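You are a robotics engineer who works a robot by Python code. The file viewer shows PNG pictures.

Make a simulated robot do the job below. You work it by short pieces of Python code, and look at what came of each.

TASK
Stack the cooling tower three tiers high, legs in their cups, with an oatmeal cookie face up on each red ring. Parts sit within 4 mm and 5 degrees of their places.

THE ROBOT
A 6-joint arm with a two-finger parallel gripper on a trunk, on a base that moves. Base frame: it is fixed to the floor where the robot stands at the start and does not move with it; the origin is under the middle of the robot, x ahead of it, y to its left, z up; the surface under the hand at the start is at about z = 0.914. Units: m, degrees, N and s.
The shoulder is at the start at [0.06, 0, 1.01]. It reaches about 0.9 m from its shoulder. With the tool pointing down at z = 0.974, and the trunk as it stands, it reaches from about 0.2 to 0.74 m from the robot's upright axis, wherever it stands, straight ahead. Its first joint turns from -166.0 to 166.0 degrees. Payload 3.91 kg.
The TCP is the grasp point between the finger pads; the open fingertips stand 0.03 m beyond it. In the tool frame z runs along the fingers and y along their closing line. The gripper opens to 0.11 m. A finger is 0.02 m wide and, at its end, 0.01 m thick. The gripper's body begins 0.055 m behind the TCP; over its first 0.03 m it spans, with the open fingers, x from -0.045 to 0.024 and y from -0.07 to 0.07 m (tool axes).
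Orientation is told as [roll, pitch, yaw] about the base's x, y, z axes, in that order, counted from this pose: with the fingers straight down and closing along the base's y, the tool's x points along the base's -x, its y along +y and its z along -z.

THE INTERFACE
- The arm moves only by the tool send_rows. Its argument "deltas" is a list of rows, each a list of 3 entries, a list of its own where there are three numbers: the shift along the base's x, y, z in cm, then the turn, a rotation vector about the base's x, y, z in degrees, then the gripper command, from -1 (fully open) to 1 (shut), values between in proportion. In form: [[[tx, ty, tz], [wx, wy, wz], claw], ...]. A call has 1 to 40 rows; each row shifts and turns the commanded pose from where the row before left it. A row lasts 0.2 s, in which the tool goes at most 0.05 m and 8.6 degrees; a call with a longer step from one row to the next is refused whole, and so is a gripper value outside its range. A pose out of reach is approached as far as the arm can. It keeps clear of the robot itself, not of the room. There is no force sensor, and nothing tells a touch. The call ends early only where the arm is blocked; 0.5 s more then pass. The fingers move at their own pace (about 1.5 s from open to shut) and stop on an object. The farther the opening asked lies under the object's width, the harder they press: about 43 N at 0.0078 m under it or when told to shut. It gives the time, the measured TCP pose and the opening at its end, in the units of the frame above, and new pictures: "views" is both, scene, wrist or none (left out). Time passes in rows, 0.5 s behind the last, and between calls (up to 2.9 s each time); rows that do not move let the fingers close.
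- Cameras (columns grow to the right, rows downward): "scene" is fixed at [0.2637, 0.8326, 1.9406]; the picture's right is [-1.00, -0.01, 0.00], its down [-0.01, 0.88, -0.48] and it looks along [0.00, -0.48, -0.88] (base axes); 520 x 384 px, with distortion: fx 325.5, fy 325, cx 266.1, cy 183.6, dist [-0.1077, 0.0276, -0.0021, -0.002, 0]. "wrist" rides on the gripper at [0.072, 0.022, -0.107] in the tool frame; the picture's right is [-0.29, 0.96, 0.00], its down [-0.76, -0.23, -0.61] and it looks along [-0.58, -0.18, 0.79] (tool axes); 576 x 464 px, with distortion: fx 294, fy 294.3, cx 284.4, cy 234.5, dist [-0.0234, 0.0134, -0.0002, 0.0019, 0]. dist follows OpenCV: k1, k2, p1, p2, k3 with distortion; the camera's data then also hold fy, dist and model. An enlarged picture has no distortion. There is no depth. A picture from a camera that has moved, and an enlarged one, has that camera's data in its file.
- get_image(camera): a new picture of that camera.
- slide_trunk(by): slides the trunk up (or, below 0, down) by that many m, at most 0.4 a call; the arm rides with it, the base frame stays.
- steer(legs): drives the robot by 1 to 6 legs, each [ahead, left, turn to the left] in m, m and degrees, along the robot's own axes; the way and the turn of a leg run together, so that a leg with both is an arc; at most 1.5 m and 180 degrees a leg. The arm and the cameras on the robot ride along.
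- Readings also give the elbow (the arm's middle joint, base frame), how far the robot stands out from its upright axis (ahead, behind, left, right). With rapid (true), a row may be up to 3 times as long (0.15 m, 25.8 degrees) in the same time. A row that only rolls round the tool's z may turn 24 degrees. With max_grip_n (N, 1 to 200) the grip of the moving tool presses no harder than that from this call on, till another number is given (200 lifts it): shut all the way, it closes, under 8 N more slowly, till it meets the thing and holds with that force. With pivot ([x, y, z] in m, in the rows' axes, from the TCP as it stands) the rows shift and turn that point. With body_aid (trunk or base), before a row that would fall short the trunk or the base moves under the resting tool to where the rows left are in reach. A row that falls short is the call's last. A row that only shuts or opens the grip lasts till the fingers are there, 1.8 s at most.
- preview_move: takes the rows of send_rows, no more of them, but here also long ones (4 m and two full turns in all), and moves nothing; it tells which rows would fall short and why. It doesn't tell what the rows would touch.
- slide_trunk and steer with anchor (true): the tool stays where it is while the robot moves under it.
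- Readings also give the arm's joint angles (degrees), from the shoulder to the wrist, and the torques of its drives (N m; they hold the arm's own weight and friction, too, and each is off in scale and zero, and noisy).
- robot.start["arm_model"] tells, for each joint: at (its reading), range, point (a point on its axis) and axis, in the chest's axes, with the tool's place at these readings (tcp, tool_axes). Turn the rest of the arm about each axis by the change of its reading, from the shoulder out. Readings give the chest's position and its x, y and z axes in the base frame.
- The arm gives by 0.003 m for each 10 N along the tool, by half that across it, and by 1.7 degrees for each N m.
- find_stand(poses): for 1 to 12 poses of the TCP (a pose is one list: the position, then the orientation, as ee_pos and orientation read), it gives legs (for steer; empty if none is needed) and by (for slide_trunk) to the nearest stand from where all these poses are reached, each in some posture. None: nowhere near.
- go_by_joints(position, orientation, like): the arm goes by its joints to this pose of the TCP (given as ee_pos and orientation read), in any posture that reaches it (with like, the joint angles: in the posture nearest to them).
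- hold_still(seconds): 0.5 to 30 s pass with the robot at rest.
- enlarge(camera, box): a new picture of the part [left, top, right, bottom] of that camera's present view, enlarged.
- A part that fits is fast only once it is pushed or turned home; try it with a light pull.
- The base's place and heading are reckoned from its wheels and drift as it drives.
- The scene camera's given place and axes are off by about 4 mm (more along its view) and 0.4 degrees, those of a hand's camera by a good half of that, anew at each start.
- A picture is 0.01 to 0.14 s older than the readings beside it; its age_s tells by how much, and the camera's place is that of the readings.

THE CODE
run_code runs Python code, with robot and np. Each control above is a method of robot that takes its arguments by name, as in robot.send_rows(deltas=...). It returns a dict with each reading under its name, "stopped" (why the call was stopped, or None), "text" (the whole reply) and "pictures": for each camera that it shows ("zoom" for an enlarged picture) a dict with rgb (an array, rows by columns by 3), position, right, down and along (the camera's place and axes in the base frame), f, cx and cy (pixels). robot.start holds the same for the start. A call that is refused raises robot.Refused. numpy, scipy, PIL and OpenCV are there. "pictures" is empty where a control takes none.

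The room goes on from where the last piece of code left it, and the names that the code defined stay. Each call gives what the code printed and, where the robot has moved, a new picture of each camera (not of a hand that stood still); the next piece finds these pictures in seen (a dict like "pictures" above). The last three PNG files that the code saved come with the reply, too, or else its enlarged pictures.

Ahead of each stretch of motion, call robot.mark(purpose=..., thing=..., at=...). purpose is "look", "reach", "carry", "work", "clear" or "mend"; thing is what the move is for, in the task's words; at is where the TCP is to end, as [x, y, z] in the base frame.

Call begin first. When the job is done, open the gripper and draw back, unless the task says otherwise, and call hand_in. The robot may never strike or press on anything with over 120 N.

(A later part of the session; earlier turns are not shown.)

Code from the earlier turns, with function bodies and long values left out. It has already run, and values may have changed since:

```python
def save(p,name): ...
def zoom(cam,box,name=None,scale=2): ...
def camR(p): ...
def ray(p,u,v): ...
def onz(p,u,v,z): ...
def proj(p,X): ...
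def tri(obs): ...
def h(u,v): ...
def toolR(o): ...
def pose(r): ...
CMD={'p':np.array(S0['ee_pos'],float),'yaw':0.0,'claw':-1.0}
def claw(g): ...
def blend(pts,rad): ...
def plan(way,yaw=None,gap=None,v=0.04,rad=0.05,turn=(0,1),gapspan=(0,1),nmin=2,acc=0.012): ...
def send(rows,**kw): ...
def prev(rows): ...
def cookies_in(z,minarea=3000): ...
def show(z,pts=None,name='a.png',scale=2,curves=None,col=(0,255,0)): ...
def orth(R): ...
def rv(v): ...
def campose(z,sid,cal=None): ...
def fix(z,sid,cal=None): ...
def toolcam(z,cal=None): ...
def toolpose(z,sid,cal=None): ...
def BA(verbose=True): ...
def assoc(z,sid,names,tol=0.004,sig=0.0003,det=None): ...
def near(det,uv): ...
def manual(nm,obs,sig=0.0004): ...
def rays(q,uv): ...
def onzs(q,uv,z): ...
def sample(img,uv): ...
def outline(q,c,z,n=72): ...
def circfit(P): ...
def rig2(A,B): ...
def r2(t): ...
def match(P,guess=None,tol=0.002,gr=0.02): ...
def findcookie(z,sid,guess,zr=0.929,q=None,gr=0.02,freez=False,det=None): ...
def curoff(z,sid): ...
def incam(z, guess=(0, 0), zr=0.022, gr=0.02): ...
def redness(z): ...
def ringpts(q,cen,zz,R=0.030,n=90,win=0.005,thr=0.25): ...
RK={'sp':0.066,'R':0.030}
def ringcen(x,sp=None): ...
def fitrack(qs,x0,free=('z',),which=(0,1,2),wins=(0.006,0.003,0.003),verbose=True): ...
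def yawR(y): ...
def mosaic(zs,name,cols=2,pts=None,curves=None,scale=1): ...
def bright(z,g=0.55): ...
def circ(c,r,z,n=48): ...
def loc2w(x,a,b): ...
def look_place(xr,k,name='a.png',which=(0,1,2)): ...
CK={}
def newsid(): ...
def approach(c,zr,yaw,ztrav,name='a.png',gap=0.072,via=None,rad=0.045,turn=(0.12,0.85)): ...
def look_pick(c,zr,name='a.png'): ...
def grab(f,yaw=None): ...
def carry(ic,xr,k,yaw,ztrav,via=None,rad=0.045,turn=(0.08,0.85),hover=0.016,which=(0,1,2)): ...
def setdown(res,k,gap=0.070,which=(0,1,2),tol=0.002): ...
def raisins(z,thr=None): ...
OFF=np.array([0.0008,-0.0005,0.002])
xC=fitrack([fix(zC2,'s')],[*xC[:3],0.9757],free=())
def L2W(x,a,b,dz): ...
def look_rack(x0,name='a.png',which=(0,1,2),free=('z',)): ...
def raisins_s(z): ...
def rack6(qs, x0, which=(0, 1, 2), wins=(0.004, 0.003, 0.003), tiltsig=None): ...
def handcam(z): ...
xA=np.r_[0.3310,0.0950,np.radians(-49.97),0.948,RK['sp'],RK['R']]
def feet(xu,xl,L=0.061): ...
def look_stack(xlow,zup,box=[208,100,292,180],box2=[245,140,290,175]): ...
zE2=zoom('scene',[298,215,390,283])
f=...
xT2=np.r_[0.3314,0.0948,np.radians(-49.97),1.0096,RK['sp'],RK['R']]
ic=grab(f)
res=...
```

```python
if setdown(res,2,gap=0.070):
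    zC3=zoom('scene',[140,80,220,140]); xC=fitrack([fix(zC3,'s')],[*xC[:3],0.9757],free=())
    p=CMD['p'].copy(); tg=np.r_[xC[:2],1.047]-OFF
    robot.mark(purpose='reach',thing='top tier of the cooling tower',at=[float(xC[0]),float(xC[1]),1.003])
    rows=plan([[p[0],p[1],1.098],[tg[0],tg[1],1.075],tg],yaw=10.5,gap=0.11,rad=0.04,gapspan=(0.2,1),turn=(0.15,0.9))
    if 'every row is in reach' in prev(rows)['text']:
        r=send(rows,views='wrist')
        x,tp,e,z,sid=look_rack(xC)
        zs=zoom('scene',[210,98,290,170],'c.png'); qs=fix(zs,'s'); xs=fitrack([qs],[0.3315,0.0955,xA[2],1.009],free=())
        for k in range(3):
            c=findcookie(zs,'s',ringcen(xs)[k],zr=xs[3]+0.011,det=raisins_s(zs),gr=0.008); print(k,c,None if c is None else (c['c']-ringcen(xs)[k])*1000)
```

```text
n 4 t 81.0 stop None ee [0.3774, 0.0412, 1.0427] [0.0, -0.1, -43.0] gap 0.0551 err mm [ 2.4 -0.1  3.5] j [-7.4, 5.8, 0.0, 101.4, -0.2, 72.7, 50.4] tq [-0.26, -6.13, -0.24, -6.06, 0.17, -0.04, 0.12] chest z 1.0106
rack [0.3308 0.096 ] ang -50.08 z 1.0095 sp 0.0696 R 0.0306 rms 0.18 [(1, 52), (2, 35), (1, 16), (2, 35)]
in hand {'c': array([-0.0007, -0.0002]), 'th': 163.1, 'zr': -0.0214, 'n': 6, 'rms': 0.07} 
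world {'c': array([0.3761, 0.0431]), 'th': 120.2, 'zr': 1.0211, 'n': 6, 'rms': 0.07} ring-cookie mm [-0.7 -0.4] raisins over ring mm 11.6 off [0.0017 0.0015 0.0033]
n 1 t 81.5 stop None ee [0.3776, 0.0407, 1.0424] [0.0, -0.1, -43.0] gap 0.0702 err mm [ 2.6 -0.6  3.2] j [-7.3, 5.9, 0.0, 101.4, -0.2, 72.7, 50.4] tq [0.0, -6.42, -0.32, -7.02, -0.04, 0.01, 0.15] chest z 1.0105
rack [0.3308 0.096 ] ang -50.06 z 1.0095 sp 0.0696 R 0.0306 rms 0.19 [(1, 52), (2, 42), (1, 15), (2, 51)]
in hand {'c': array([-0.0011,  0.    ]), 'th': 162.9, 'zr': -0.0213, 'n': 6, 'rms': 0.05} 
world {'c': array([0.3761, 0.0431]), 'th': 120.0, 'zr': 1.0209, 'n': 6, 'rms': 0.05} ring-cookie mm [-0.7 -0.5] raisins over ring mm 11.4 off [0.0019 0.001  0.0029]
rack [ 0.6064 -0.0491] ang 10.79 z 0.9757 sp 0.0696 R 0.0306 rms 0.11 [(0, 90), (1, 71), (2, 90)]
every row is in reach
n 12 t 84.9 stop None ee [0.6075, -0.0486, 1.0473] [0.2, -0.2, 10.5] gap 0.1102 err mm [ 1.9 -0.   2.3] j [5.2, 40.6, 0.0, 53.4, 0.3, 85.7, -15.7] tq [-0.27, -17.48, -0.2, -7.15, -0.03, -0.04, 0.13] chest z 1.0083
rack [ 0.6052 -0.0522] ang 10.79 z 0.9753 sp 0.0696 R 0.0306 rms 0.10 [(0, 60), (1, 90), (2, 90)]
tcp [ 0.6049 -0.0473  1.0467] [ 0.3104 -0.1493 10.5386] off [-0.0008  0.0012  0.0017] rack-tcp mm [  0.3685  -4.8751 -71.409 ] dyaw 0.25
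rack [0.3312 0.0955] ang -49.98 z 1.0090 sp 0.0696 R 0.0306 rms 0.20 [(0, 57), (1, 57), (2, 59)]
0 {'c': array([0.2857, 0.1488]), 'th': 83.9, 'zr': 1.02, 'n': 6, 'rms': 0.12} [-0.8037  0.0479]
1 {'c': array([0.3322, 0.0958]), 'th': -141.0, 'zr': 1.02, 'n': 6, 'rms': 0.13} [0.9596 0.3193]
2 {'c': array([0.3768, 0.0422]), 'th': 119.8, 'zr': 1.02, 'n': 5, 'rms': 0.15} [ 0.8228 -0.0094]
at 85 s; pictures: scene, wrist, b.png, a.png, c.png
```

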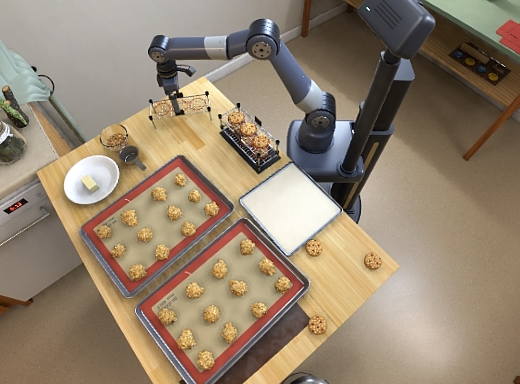

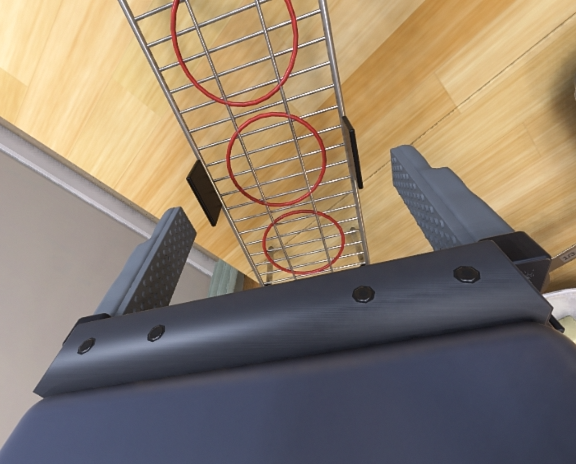

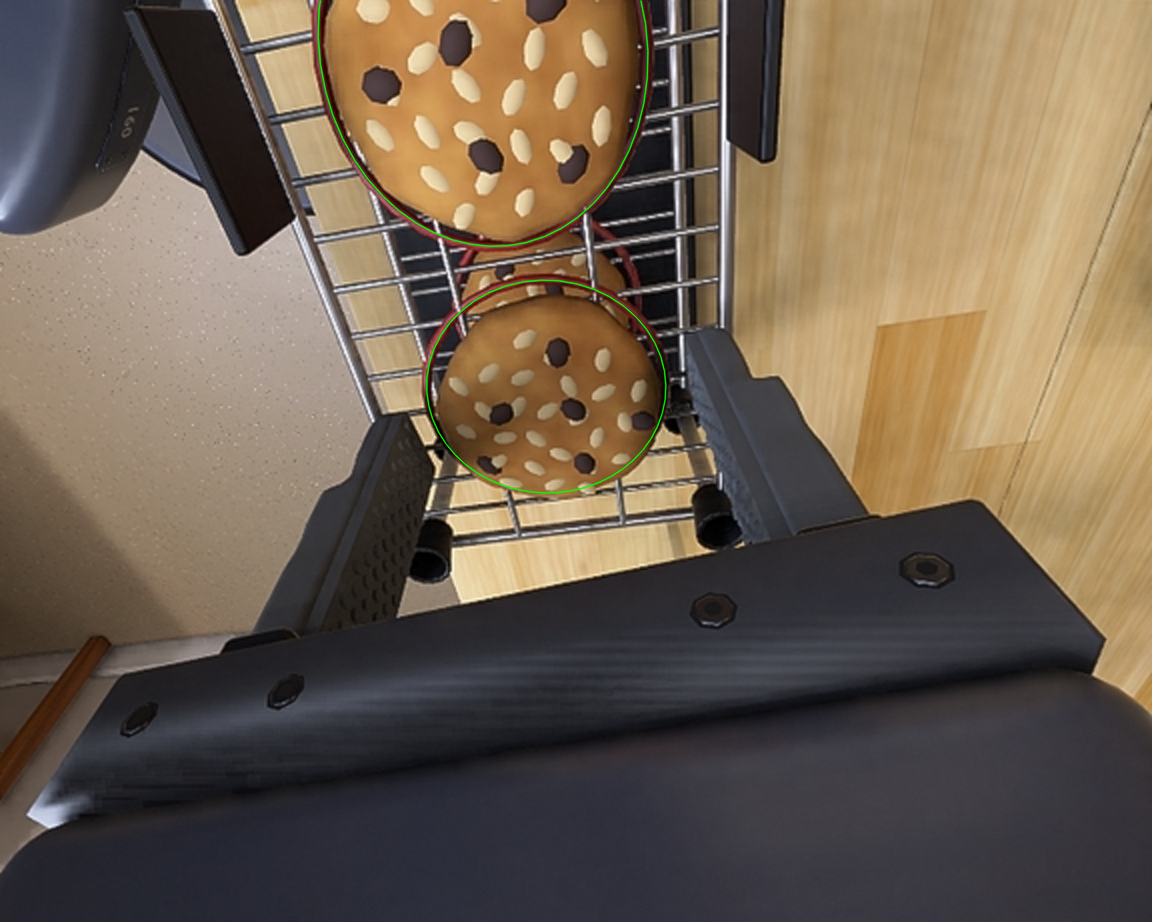

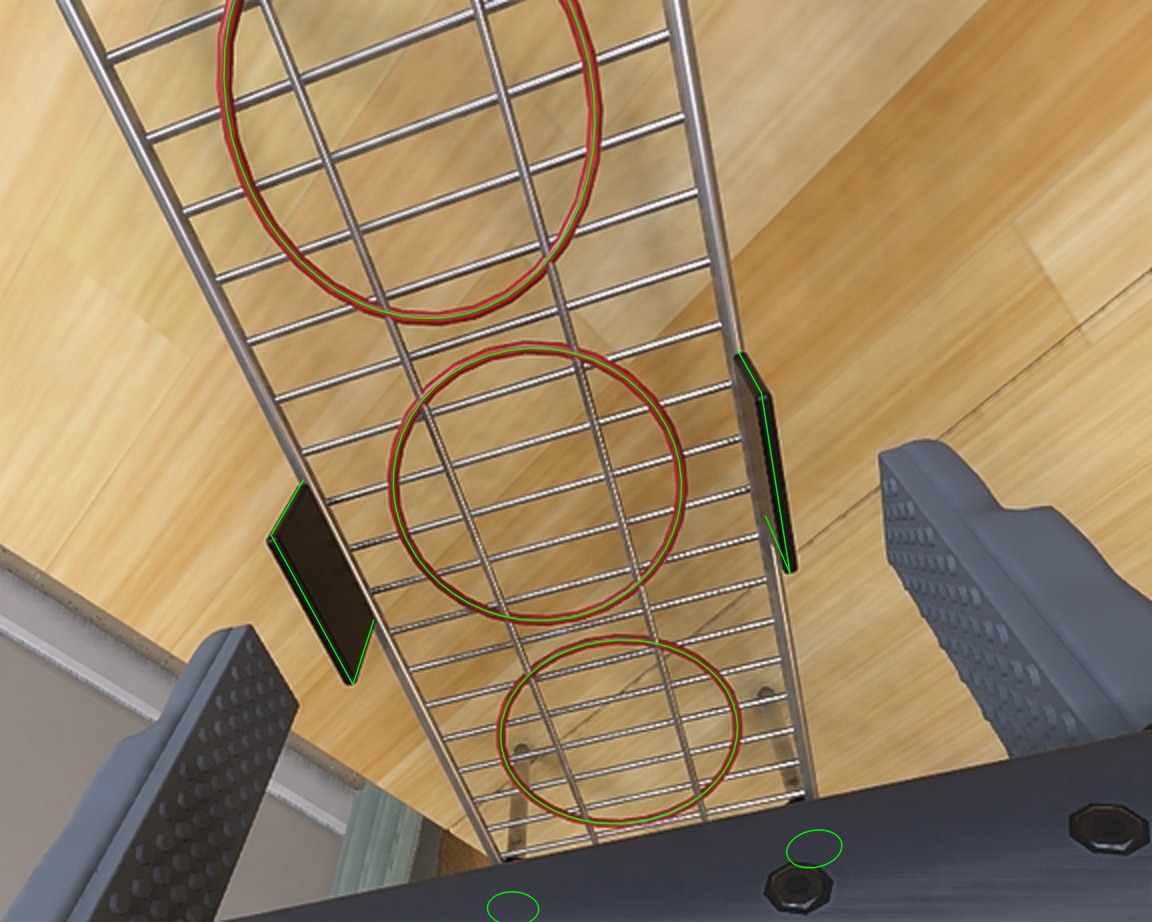

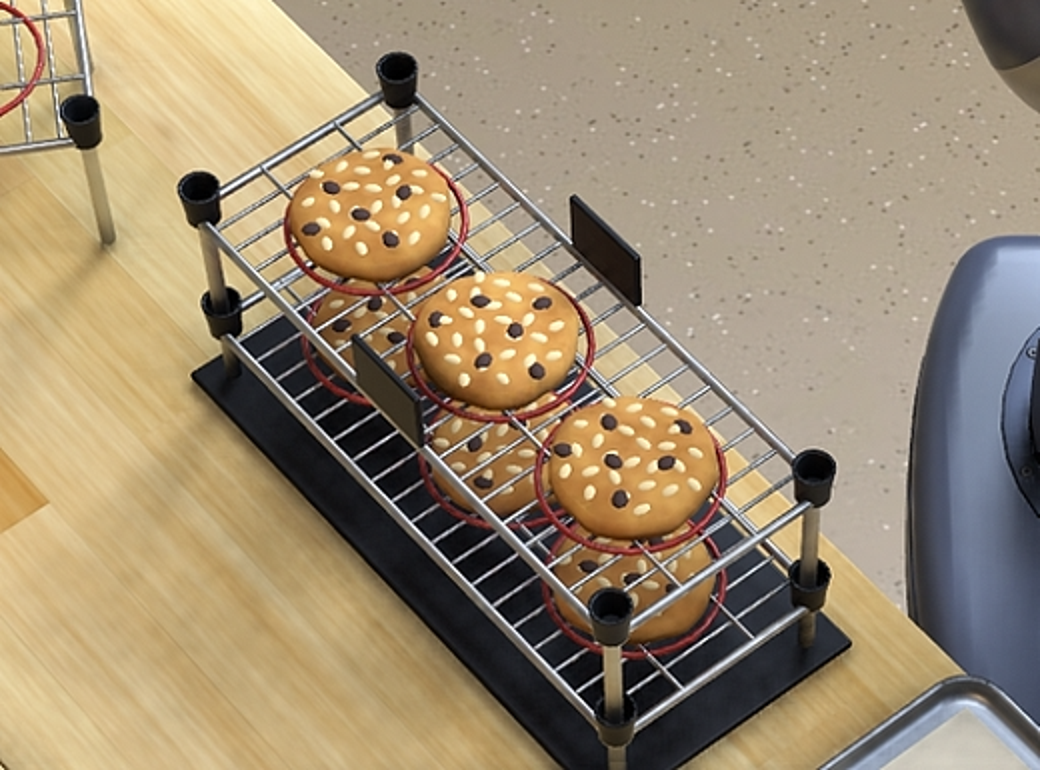

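```python
g=CMD['p']+np.r_[x[:2],x[3]+0.026]-tp
rows=plan([g+[0,0,0.031],g],rad=0.008,acc=0.007)
r=send(rows,views='wrist')
x,tp,e,z,sid=look_rack(x,name='b.png')
xh,_=rack6([handcam(z)],[0.0,0,0,x[3]-tp[2]])
if not r['stopped'] and abs(xh[1])<0.003 and abs(xh[0])<0.004 and xh[3]>-0.031:
    r=send([[[0,0,0],[0,0,0],1.0]],max_grip_n=25,views='wrist')
    zh=zoom('wrist',[100,0,480,305],'a.png',1.5)
    xh,_=rack6([handcam(zh)],xh)
```

```text
n 5 t 86.3 stop None ee [0.6068, -0.0532, 1.0027] [0.2, -0.2, 10.5] gap 0.1102 err mm [0.8 0.2 3.1] j [5.8, 42.4, 0.0, 58.1, 0.3, 79.4, -16.4] tq [0.3, -17.18, -0.33, -7.09, 0.03, 0.01, 0.1] chest z 1.0083
rack [ 0.6068 -0.0529] ang 10.76 z 0.9759 sp 0.0696 R 0.0306 rms 0.11 [(0, 57), (1, 90), (2, 37)]
tcp [ 0.6065 -0.0542  1.0044] [ 0.2245 -0.1784 10.4988] off [ 0.0006 -0.0008  0.0048] rack-tcp mm [  0.2225   1.3438 -28.5811] dyaw 0.26
rack6 [ 0.0004  0.0012 -0.0286] yaw 0.25 roll -0.43 pitch 0.12 rms 0.11 [(0, 113), (1, 180), (2, 74)]
n 1 t 87.6 stop None ee [0.6069, -0.0531, 1.0023] [0.2, -0.1, 10.5] gap 0.096 err mm [0.9 0.3 2.7] j [5.8, 42.5, 0.0, 57.9, 0.2, 79.6, -16.3] tq [0.62, -18.33, -0.05, -7.25, -0.01, -0.07, 0.08] chest z 1.0083
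rack6 [ 0.0004 -0.0001 -0.0281] yaw 0.25 roll -0.41 pitch 0.01 rms 0.11 [(0, 116), (1, 179), (2, 73)]
at 88 s; pictures: scene, wrist, b.png, a.png
```

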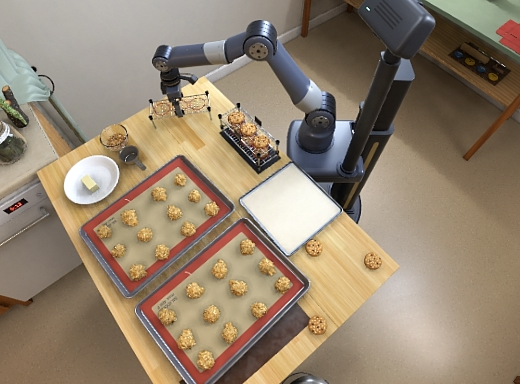

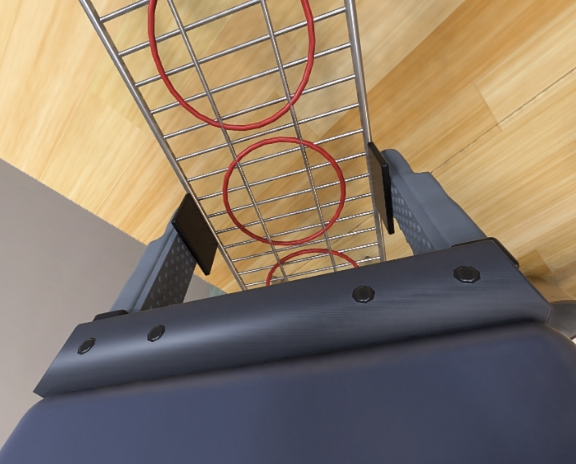

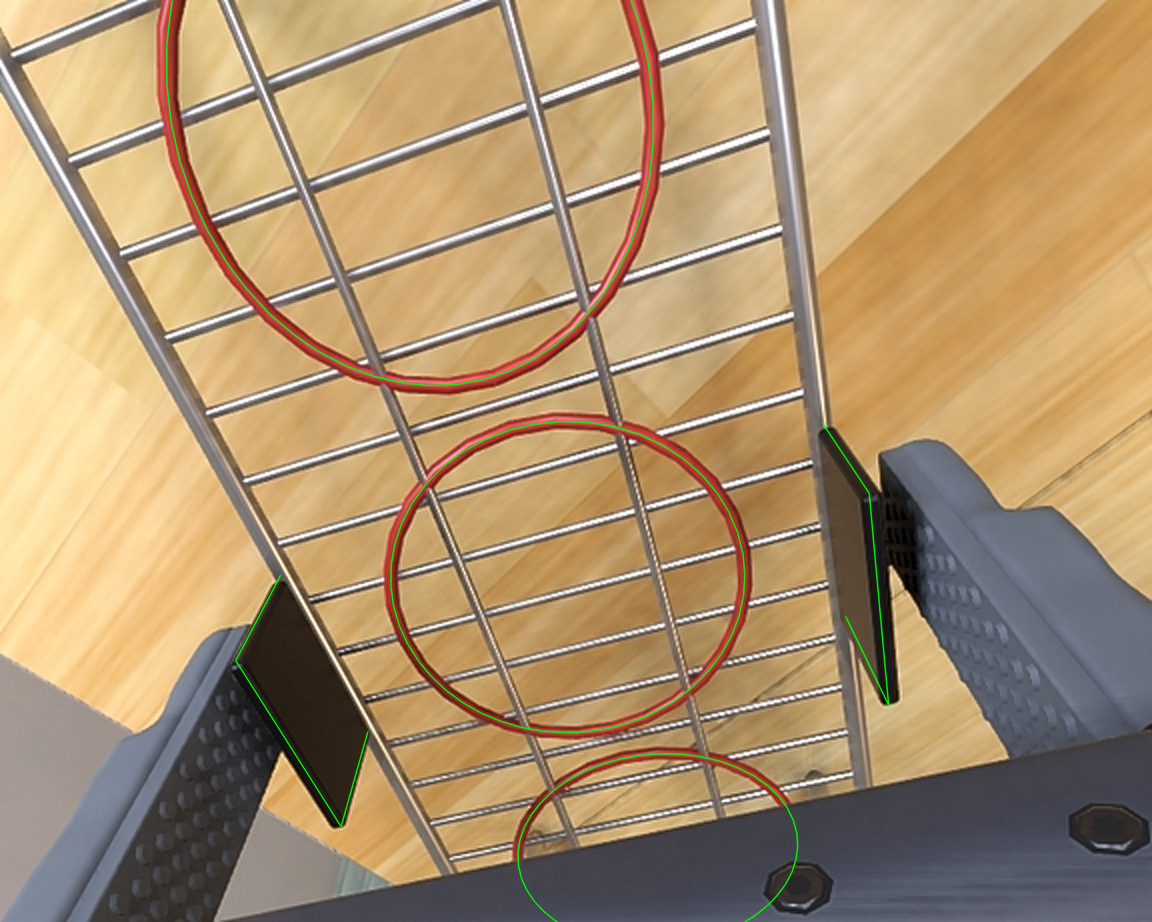

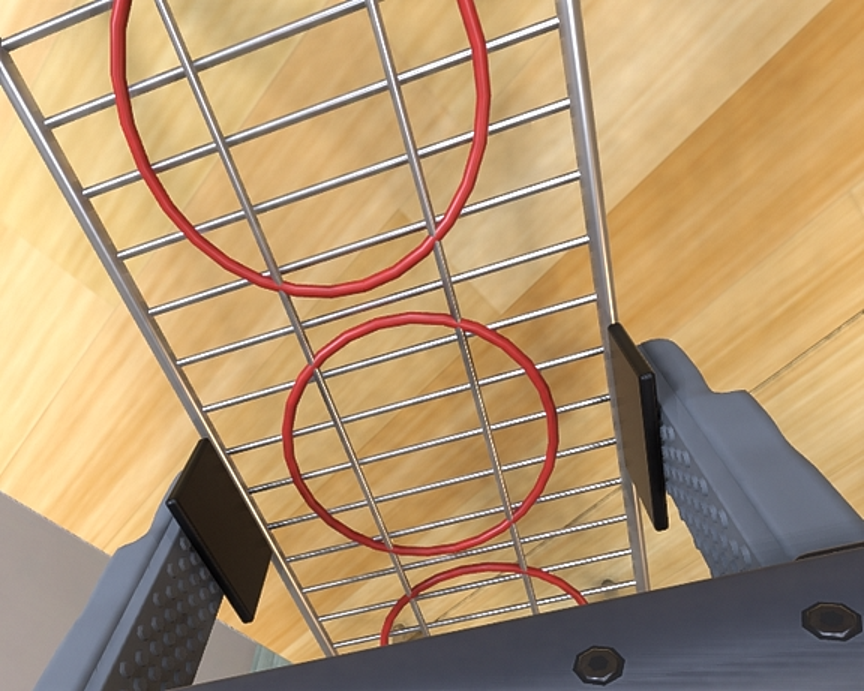

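```python
p=CMD['p'].copy()
tg=np.r_[xT2[:2]-yawR(-50.2)@xh[:2],1.1185]-OFF
robot.mark(purpose='carry',thing='top tier of the cooling tower',at=[float(tg[0]),float(tg[1]),1.098])
rows=plan([[p[0],p[1],1.152],[tg[0],tg[1],1.148],tg],yaw=-50.25,rad=0.04,v=0.034,acc=0.008,turn=(0.15,0.82))
if 'every row is in reach' in prev(rows)['text']:
    r=send(rows,views='wrist')
    xw,xl,h_=look_stack(xT2,1.118-0.028,box=[208,90,292,170],box2=[245,128,290,163])
```

```text
every row is in reach
n 18 t 92.3 stop None ee [0.3295, 0.0971, 1.1199] [0.0, -0.2, -50.1] gap 0.096 err mm [-0.9  1.4  3.4] j [-19.6, -2.8, 0.0, 95.7, -0.1, 87.0, 69.7] tq [0.34, -4.84, -0.35, -8.05, 0.01, -0.07, 0.09] chest z 1.0094
tcp [0.3309 0.097  1.1198] off [0.0005 0.0013 0.0033]
in hand
rack6 [ 0.0005 -0.0002 -0.0282] yaw 0.30 roll -0.42 pitch -0.16 rms 0.17 [(0, 104), (1, 174), (2, 71)]
rack6 [0.3312 0.0965 1.0917] yaw -49.73 roll -0.28 pitch -0.39 rms 0.17 [(0, 103), (1, 174), (2, 71)]
rack6 [0.3311 0.0951 1.0102] yaw -50.07 roll -0.77 pitch 0.61 rms 0.31 [(0, 81), (1, 78), (2, 69)]
foot - cup mouth mm
 [[-0.5  0.3  6.5]
 [-0.8  0.6  7.2]
 [ 0.6  1.1 10.4]
 [ 0.3  1.5 11.1]]
rack [0.3309 0.0981] ang -49.83 z 1.0934 sp 0.0696 R 0.0306 rms 0.23 [(0, 79), (1, 84), (2, 25)]
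rack [0.3312 0.0958] ang -49.98 z 1.0096 sp 0.0696 R 0.0306 rms 0.28 [(0, 48), (1, 43), (2, 45)]
at 92 s; pictures: scene, wrist, a.png, b.png
```

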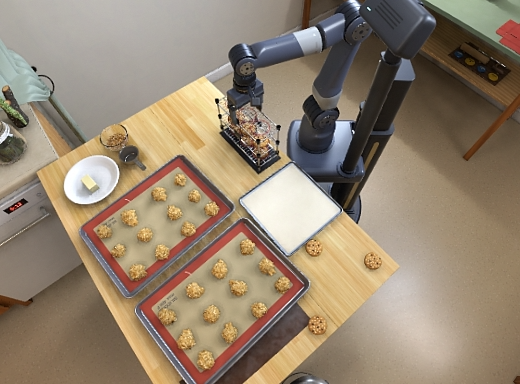

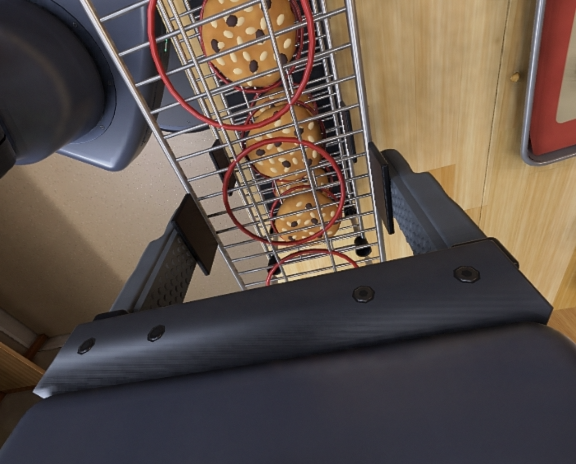

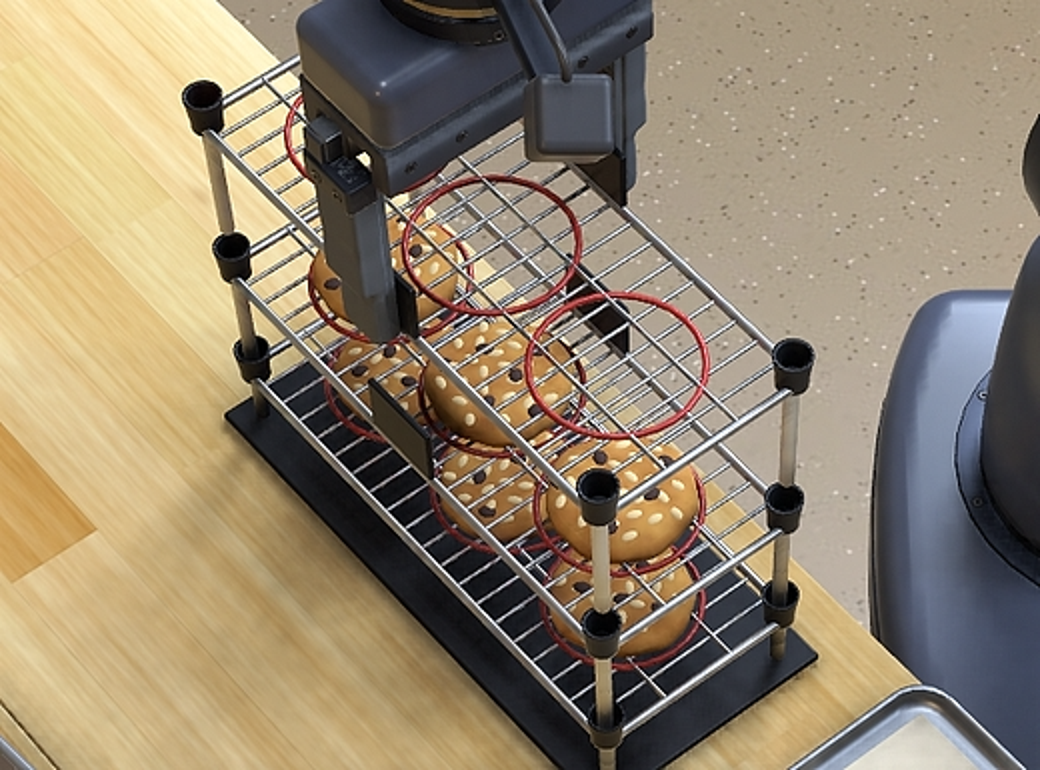

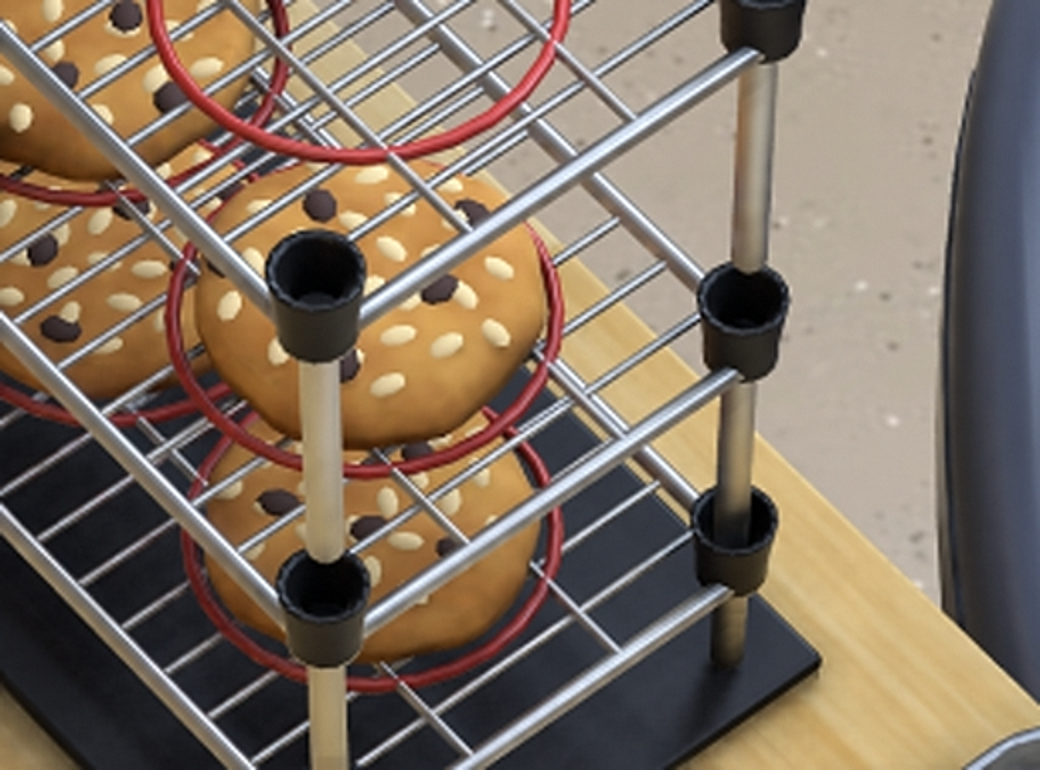

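```python
g=CMD['p']+[-0.0002,-0.0003,-0.017]
r=send(plan([g+[0,0,0.011],g],yaw=CMD['yaw']-0.2,rad=0.003,acc=0.004,v=0.006),views='wrist')
xw,xl,h_=look_stack(xT2,1.075,box=[208,90,292,170],box2=[245,128,290,163])
```

```text
n 4 t 93.4 stop None ee [0.3307, 0.0932, 1.1019] [0.0, -0.1, -50.6] gap 0.096 err mm [ 0.5 -2.2  2.4] j [-19.1, -2.4, 0.0, 98.5, -0.2, 83.8, 69.8] tq [-0.1, -4.86, -0.18, -7.74, -0.02, -0.02, 0.16] chest z 1.0094
tcp [0.3319 0.0946 1.1025] off [ 0.0017 -0.0008  0.003 ]
in hand
rack6 [ 0.0005 -0.0002 -0.0282] yaw 0.31 roll -0.49 pitch -0.13 rms 0.17 [(0, 93), (1, 161), (2, 73)]
rack6 [0.3322 0.0941 1.0743] yaw -50.24 roll -0.41 pitch -0.32 rms 0.17 [(0, 93), (1, 161), (2, 73)]
rack6 [0.332  0.0945 1.0108] yaw -50.18 roll -0.41 pitch 0.40 rms 0.29 [(0, 81), (1, 91), (2, 79)]
foot - cup mouth mm
 [[  0.   -0.8 -10.6]
 [  0.1  -0.9 -10.6]
 [ -0.2  -1.   -7.8]
 [ -0.1  -1.   -7.8]]
rack [0.3307 0.0956] ang -50.34 z 1.0755 sp 0.0696 R 0.0306 rms 0.28 [(0, 77), (1, 87), (2, 21)]
rack [0.3308 0.0951] ang -50.19 z 1.0096 sp 0.0696 R 0.0306 rms 0.27 [(0, 45), (1, 37), (2, 36)]
at 93 s; pictures: scene, wrist, a.png, b.png
```

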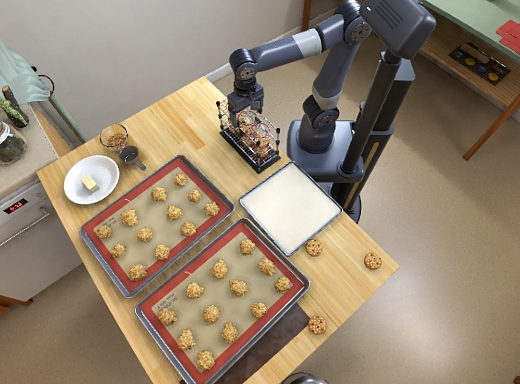

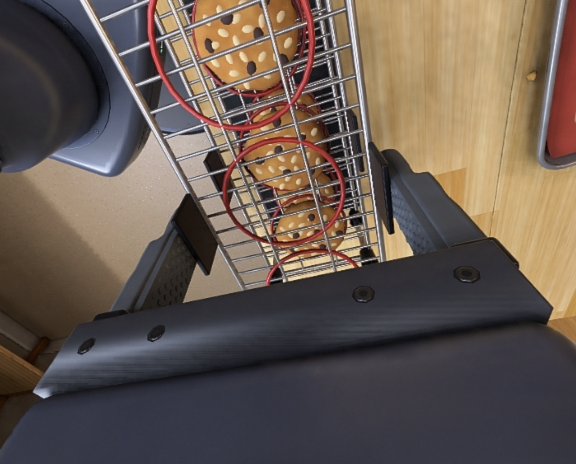

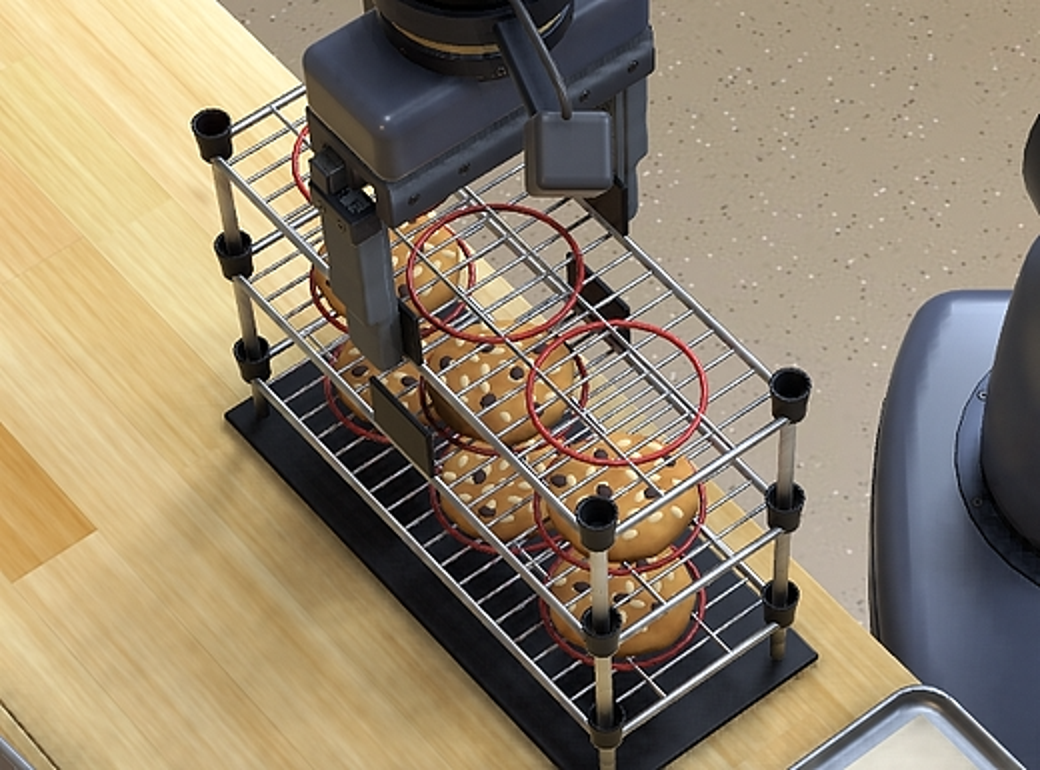

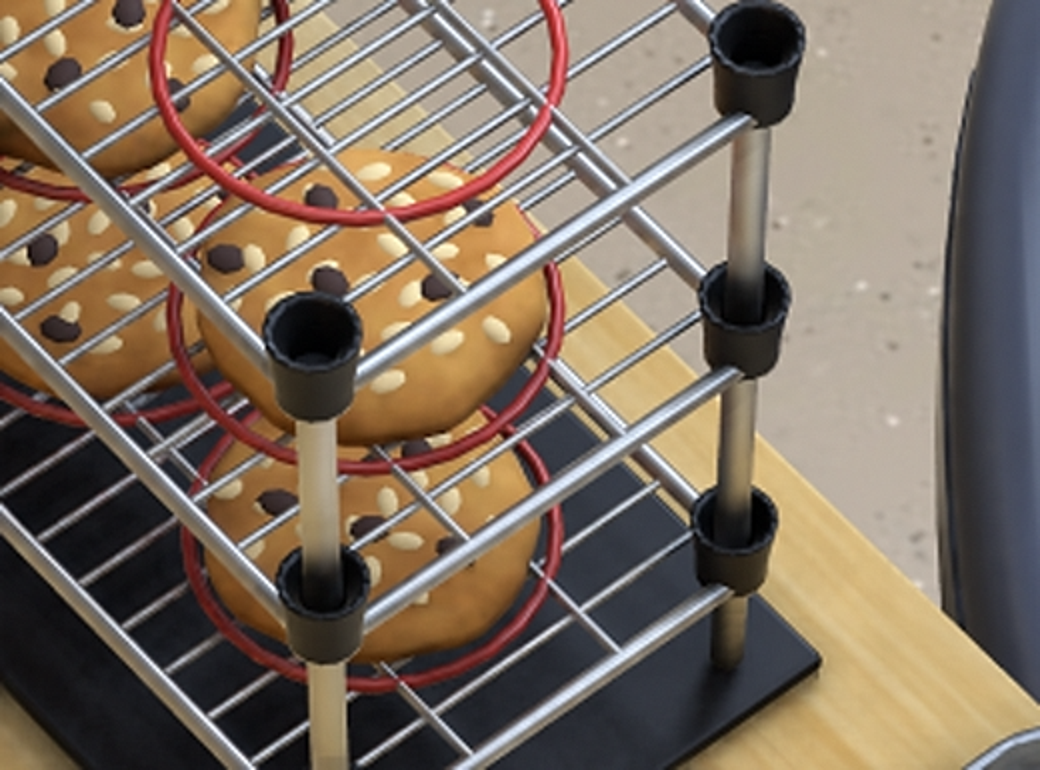

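```python
robot.mark(purpose='work',thing='top tier of the cooling tower',at=[0.331,0.095,1.096])
r=send([[[0.0,0.05,-0.25],[0,0,0.1],1.0],[[0,0.02,-0.25],[0,0,0],1.0],[[0,0,-0.15],[0,0,0],1.0],[[0,0,-0.1],[0,0,0],1.0]],views='wrist')
xw,xl,h_=look_stack(xT2,1.071,box=[208,90,292,170],box2=[245,128,290,163])
```

```text
n 4 t 94.3 stop None ee [0.3304, 0.094, 1.0989] [0.2, -0.1, -50.6] gap 0.096 err mm [ 0.2 -2.1  6.9] j [-19.3, -2.2, 0.0, 99.0, 0.0, 83.1, 69.9] tq [-0.64, -1.11, -0.2, -3.81, 0.2, -0.42, 0.24] chest z 1.0097
tcp [0.332  0.0951 1.0996] off [ 0.0018 -0.001   0.0076]
in hand
rack6 [ 0.0004 -0.0002 -0.0282] yaw 0.32 roll -0.35 pitch -0.08 rms 0.17 [(0, 92), (1, 168), (2, 73)]
rack6 [0.3323 0.0947 1.0714] yaw -50.23 roll -0.05 pitch -0.19 rms 0.17 [(0, 92), (1, 168), (2, 73)]
rack6 [0.332  0.0943 1.011 ] yaw -50.23 roll -0.64 pitch 0.42 rms 0.32 [(0, 85), (1, 92), (2, 80)]
foot - cup mouth mm
 [[  0.2   0.2 -13.9]
 [  0.2   0.2 -13. ]
 [  0.2   0.2 -11.5]
 [  0.2   0.2 -10.6]]
rack [0.331 0.096] ang -50.25 z 1.0714 sp 0.0696 R 0.0306 rms 0.24 [(0, 83), (1, 87), (2, 22)]
rack [0.3308 0.0951] ang -50.19 z 1.0096 sp 0.0696 R 0.0306 rms 0.24 [(0, 44), (1, 37), (2, 35)]
at 94 s; pictures: scene, wrist, a.png, b.png
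```

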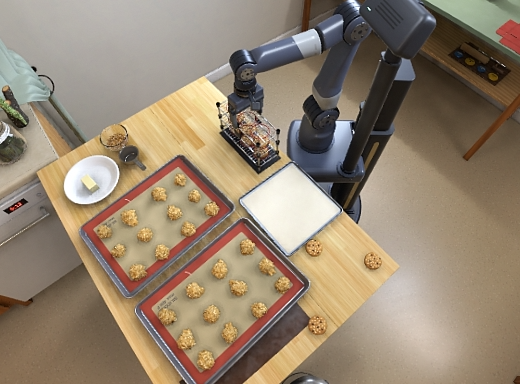

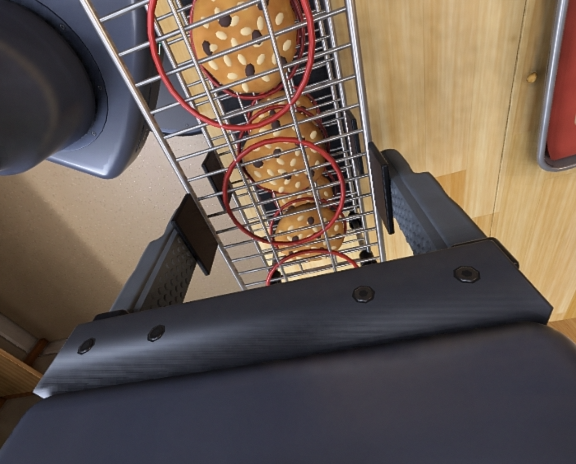

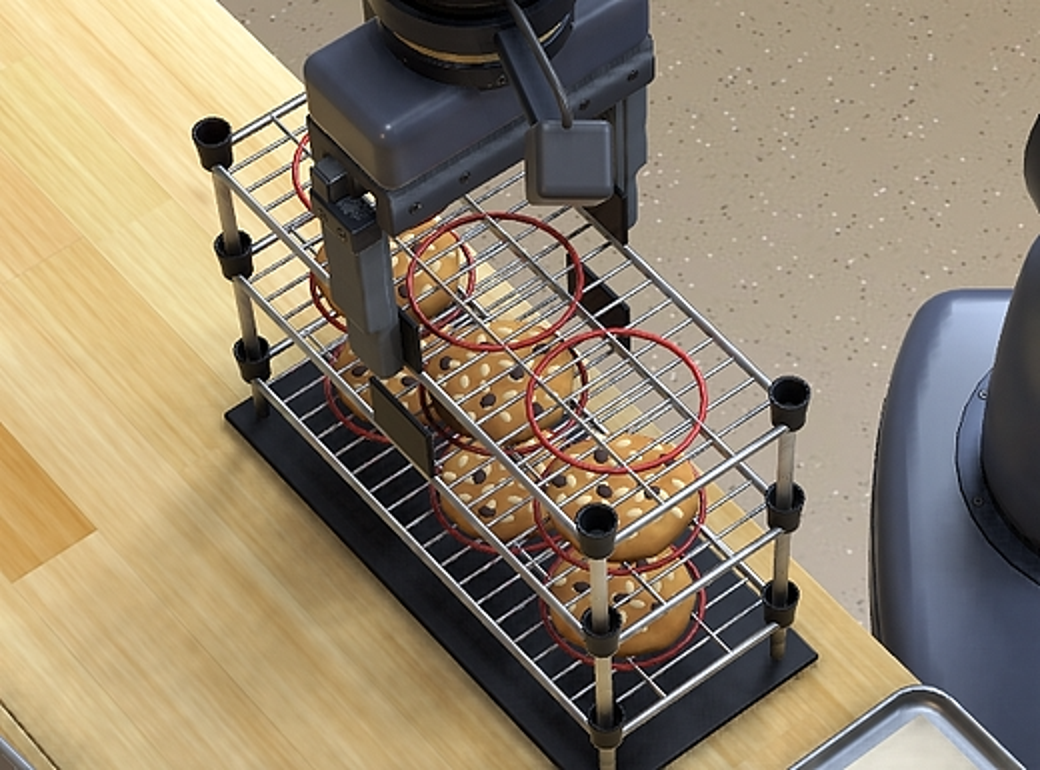

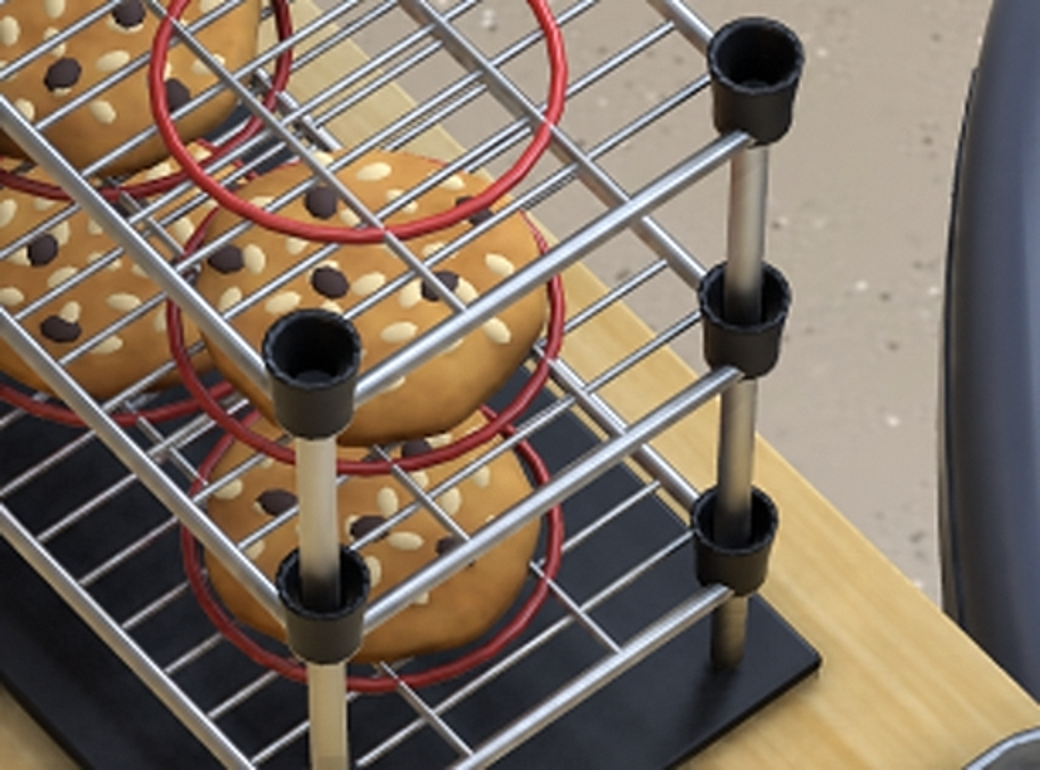

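```python
robot.mark(purpose='clear',thing='top tier of the cooling tower',at=[0.331,0.095,1.14])
r=send([[[0,0,0.45],[0,0,0],1.0],[[0,0,0],[0,0,0],-1.0]],views='wrist')
x,tp,e,z,sid=look_rack([*xw[:3],1.071],name='b.png')
zE2=zoom('scene',[298,215,390,283])
for n in ('c7','c8'):
    CK[n]=findcookie(zE2,'s',CK[n]['c'],zr=0.9245,det=raisins_s(zE2)); print(n,CK[n])
if r['finger_gap']>0.107:
    f=approach(CK['c8']['c'],0.9245,40,(1.17,1.035),turn=(0.2,0.9),gap=0.072)
```

```text
n 2 t 95.1 stop None ee [0.3314, 0.0953, 1.0989] [0.1, -0.1, -50.6] gap 0.1095 err mm [ 1.2 -0.8  2.4] j [-19.3, -2.3, 0.0, 98.8, -0.1, 83.3, 69.9] tq [0.64, -5.08, -0.24, -7.33, 0.02, 0.06, 0.09] chest z 1.0094
rack [0.3324 0.0949] ang -50.30 z 1.0716 sp 0.0696 R 0.0306 rms 0.18 [(0, 45), (1, 84), (2, 38)]
tcp [0.3322 0.0955 1.1001] [  0.2535  -0.1053 -50.5461] off [ 0.002  -0.0006  0.0036] rack-tcp mm [  0.1485  -0.5757 -28.5202] dyaw 0.24
c7 {'c': array([0.1084, 0.5023]), 'th': -10.9, 'zr': 0.9245, 'n': 6, 'rms': 0.05}
c8 {'c': array([-0.0793,  0.5476]), 'th': -74.7, 'zr': 0.9245, 'n': 6, 'rms': 0.08}
n 22 t 100.6 stop None ee [-0.0805, 0.5467, 0.9705] [0.0, 0.0, 39.9] gap 0.0723 err mm [-0.4 -1.4  3.8] j [-104.4, 46.2, 0.0, 57.2, -0.1, 76.4, 64.4] tq [-0.46, -17.8, -0.15, -7.35, 0.0, -0.06, 0.19] chest z 1.0096
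cookie {'c': array([-0.0785,  0.5504]), 'th': -74.6, 'zr': 0.9253, 'n': 6, 'rms': 0.04} tcp [-0.0798  0.546   0.9712] off [ 0.0003 -0.0021  0.0045]
delta mm [  1.2698   4.4218 -23.7416]
at 101 s; pictures: scene, wrist, b.png, a.png
```

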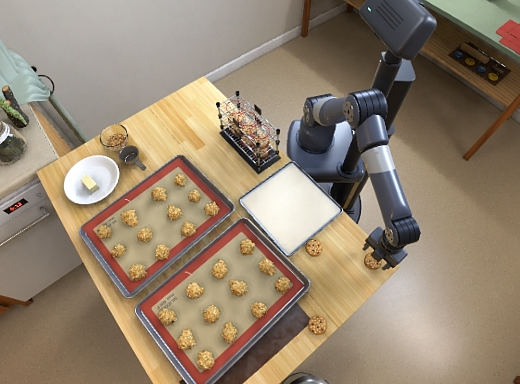

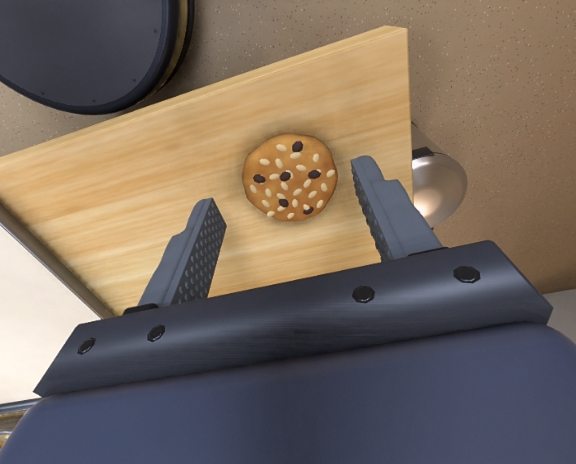

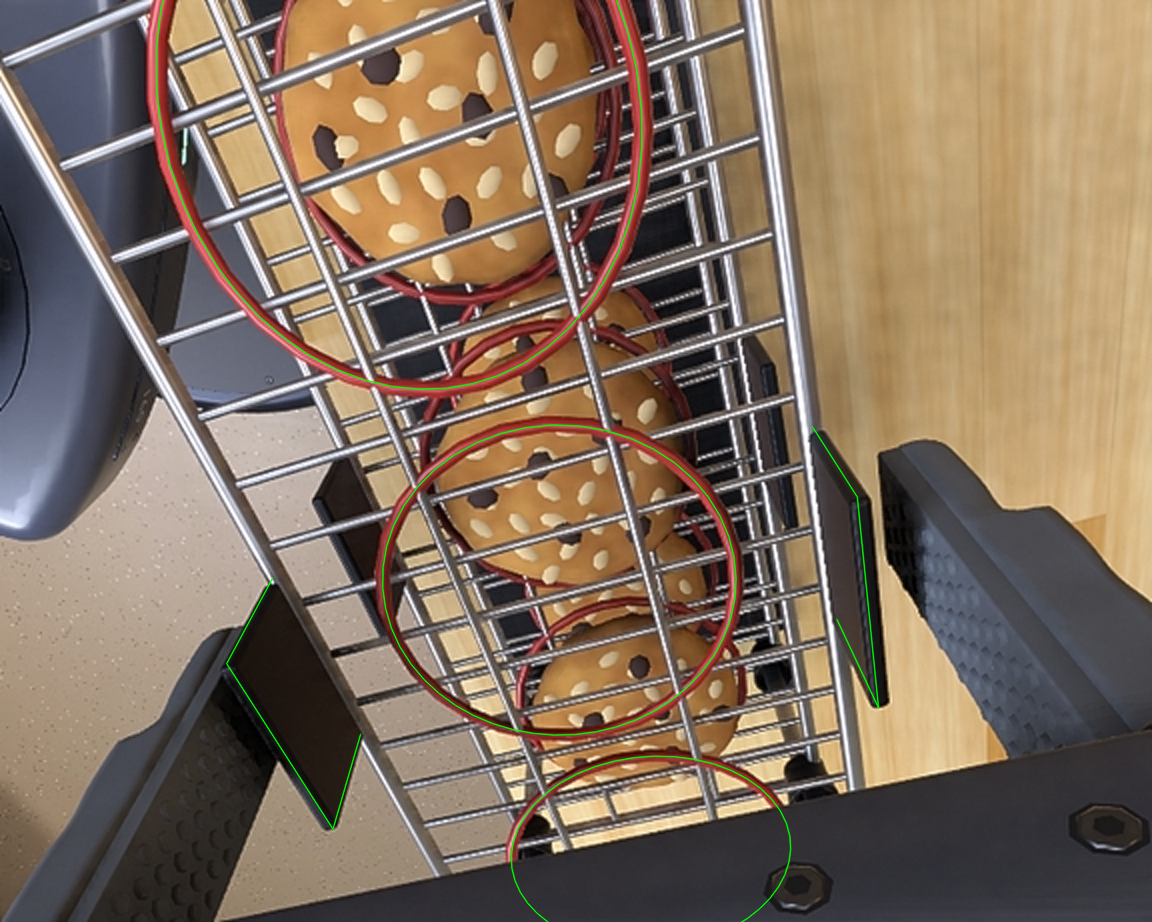

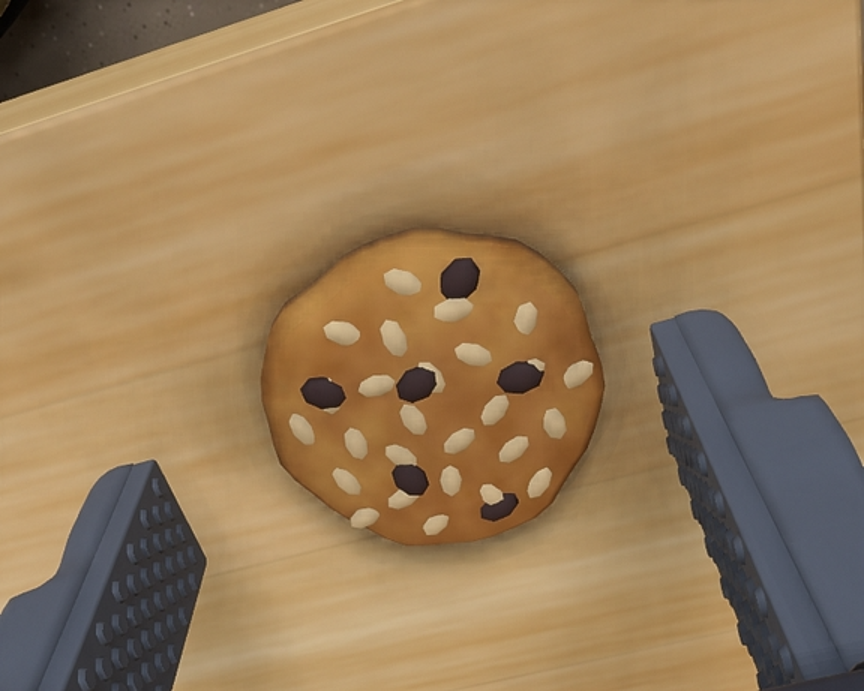

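```python
xT3=np.r_[0.3316,0.0949,np.radians(-50.28),1.071,RK['sp'],RK['R']]
ic=grab(f)
if ic: res=carry(ic,xT3,1,40,(1.07,1.17))
```

```text
n 6 t 103.2 stop None ee [-0.0789, 0.5529, 0.9451] [-0.4, 0.0, 39.9] gap 0.054 err mm [-0.1  0.4  2.1] j [-104.1, 48.7, 0.0, 57.2, -0.2, 74.4, 64.2] tq [0.13, -19.38, -0.2, -6.91, -0.03, -0.02, 0.11] chest z 1.0096
in hand {'c': array([-0.0004, -0.0001]), 'th': -114.4, 'zr': -0.0214, 'n': 6, 'rms': 0.05}
n 23 t 108.7 stop None ee [0.3315, 0.0955, 1.1204] [-0.1, -0.1, 40.1] gap 0.054 err mm [ 0.5 -0.2  2.5] j [-19.5, -2.8, 0.0, 95.7, -0.1, 87.0, -20.5] tq [-0.33, -4.76, -0.3, -7.21, -0.04, -0.06, 0.17] chest z 1.0101
rack [0.3304 0.0952] ang -50.27 z 1.0725 sp 0.0696 R 0.0306 rms 0.19 [(0, 72), (1, 35), (2, 61), (0, 20), (1, 32), (2, 16)]
in hand {'c': array([-0.0003, -0.0001]), 'th': -114.4, 'zr': -0.0213, 'n': 6, 'rms': 0.05} 
world {'c': array([0.3298, 0.0964]), 'th': -74.3, 'zr': 1.1008, 'n': 6, 'rms': 0.05} ring-cookie mm [ 0.6 -1.2] raisins over ring mm 28.3 off [-0.0011  0.0009  0.0041]
at 109 s; pictures: scene, wrist, c.png, a.png
```

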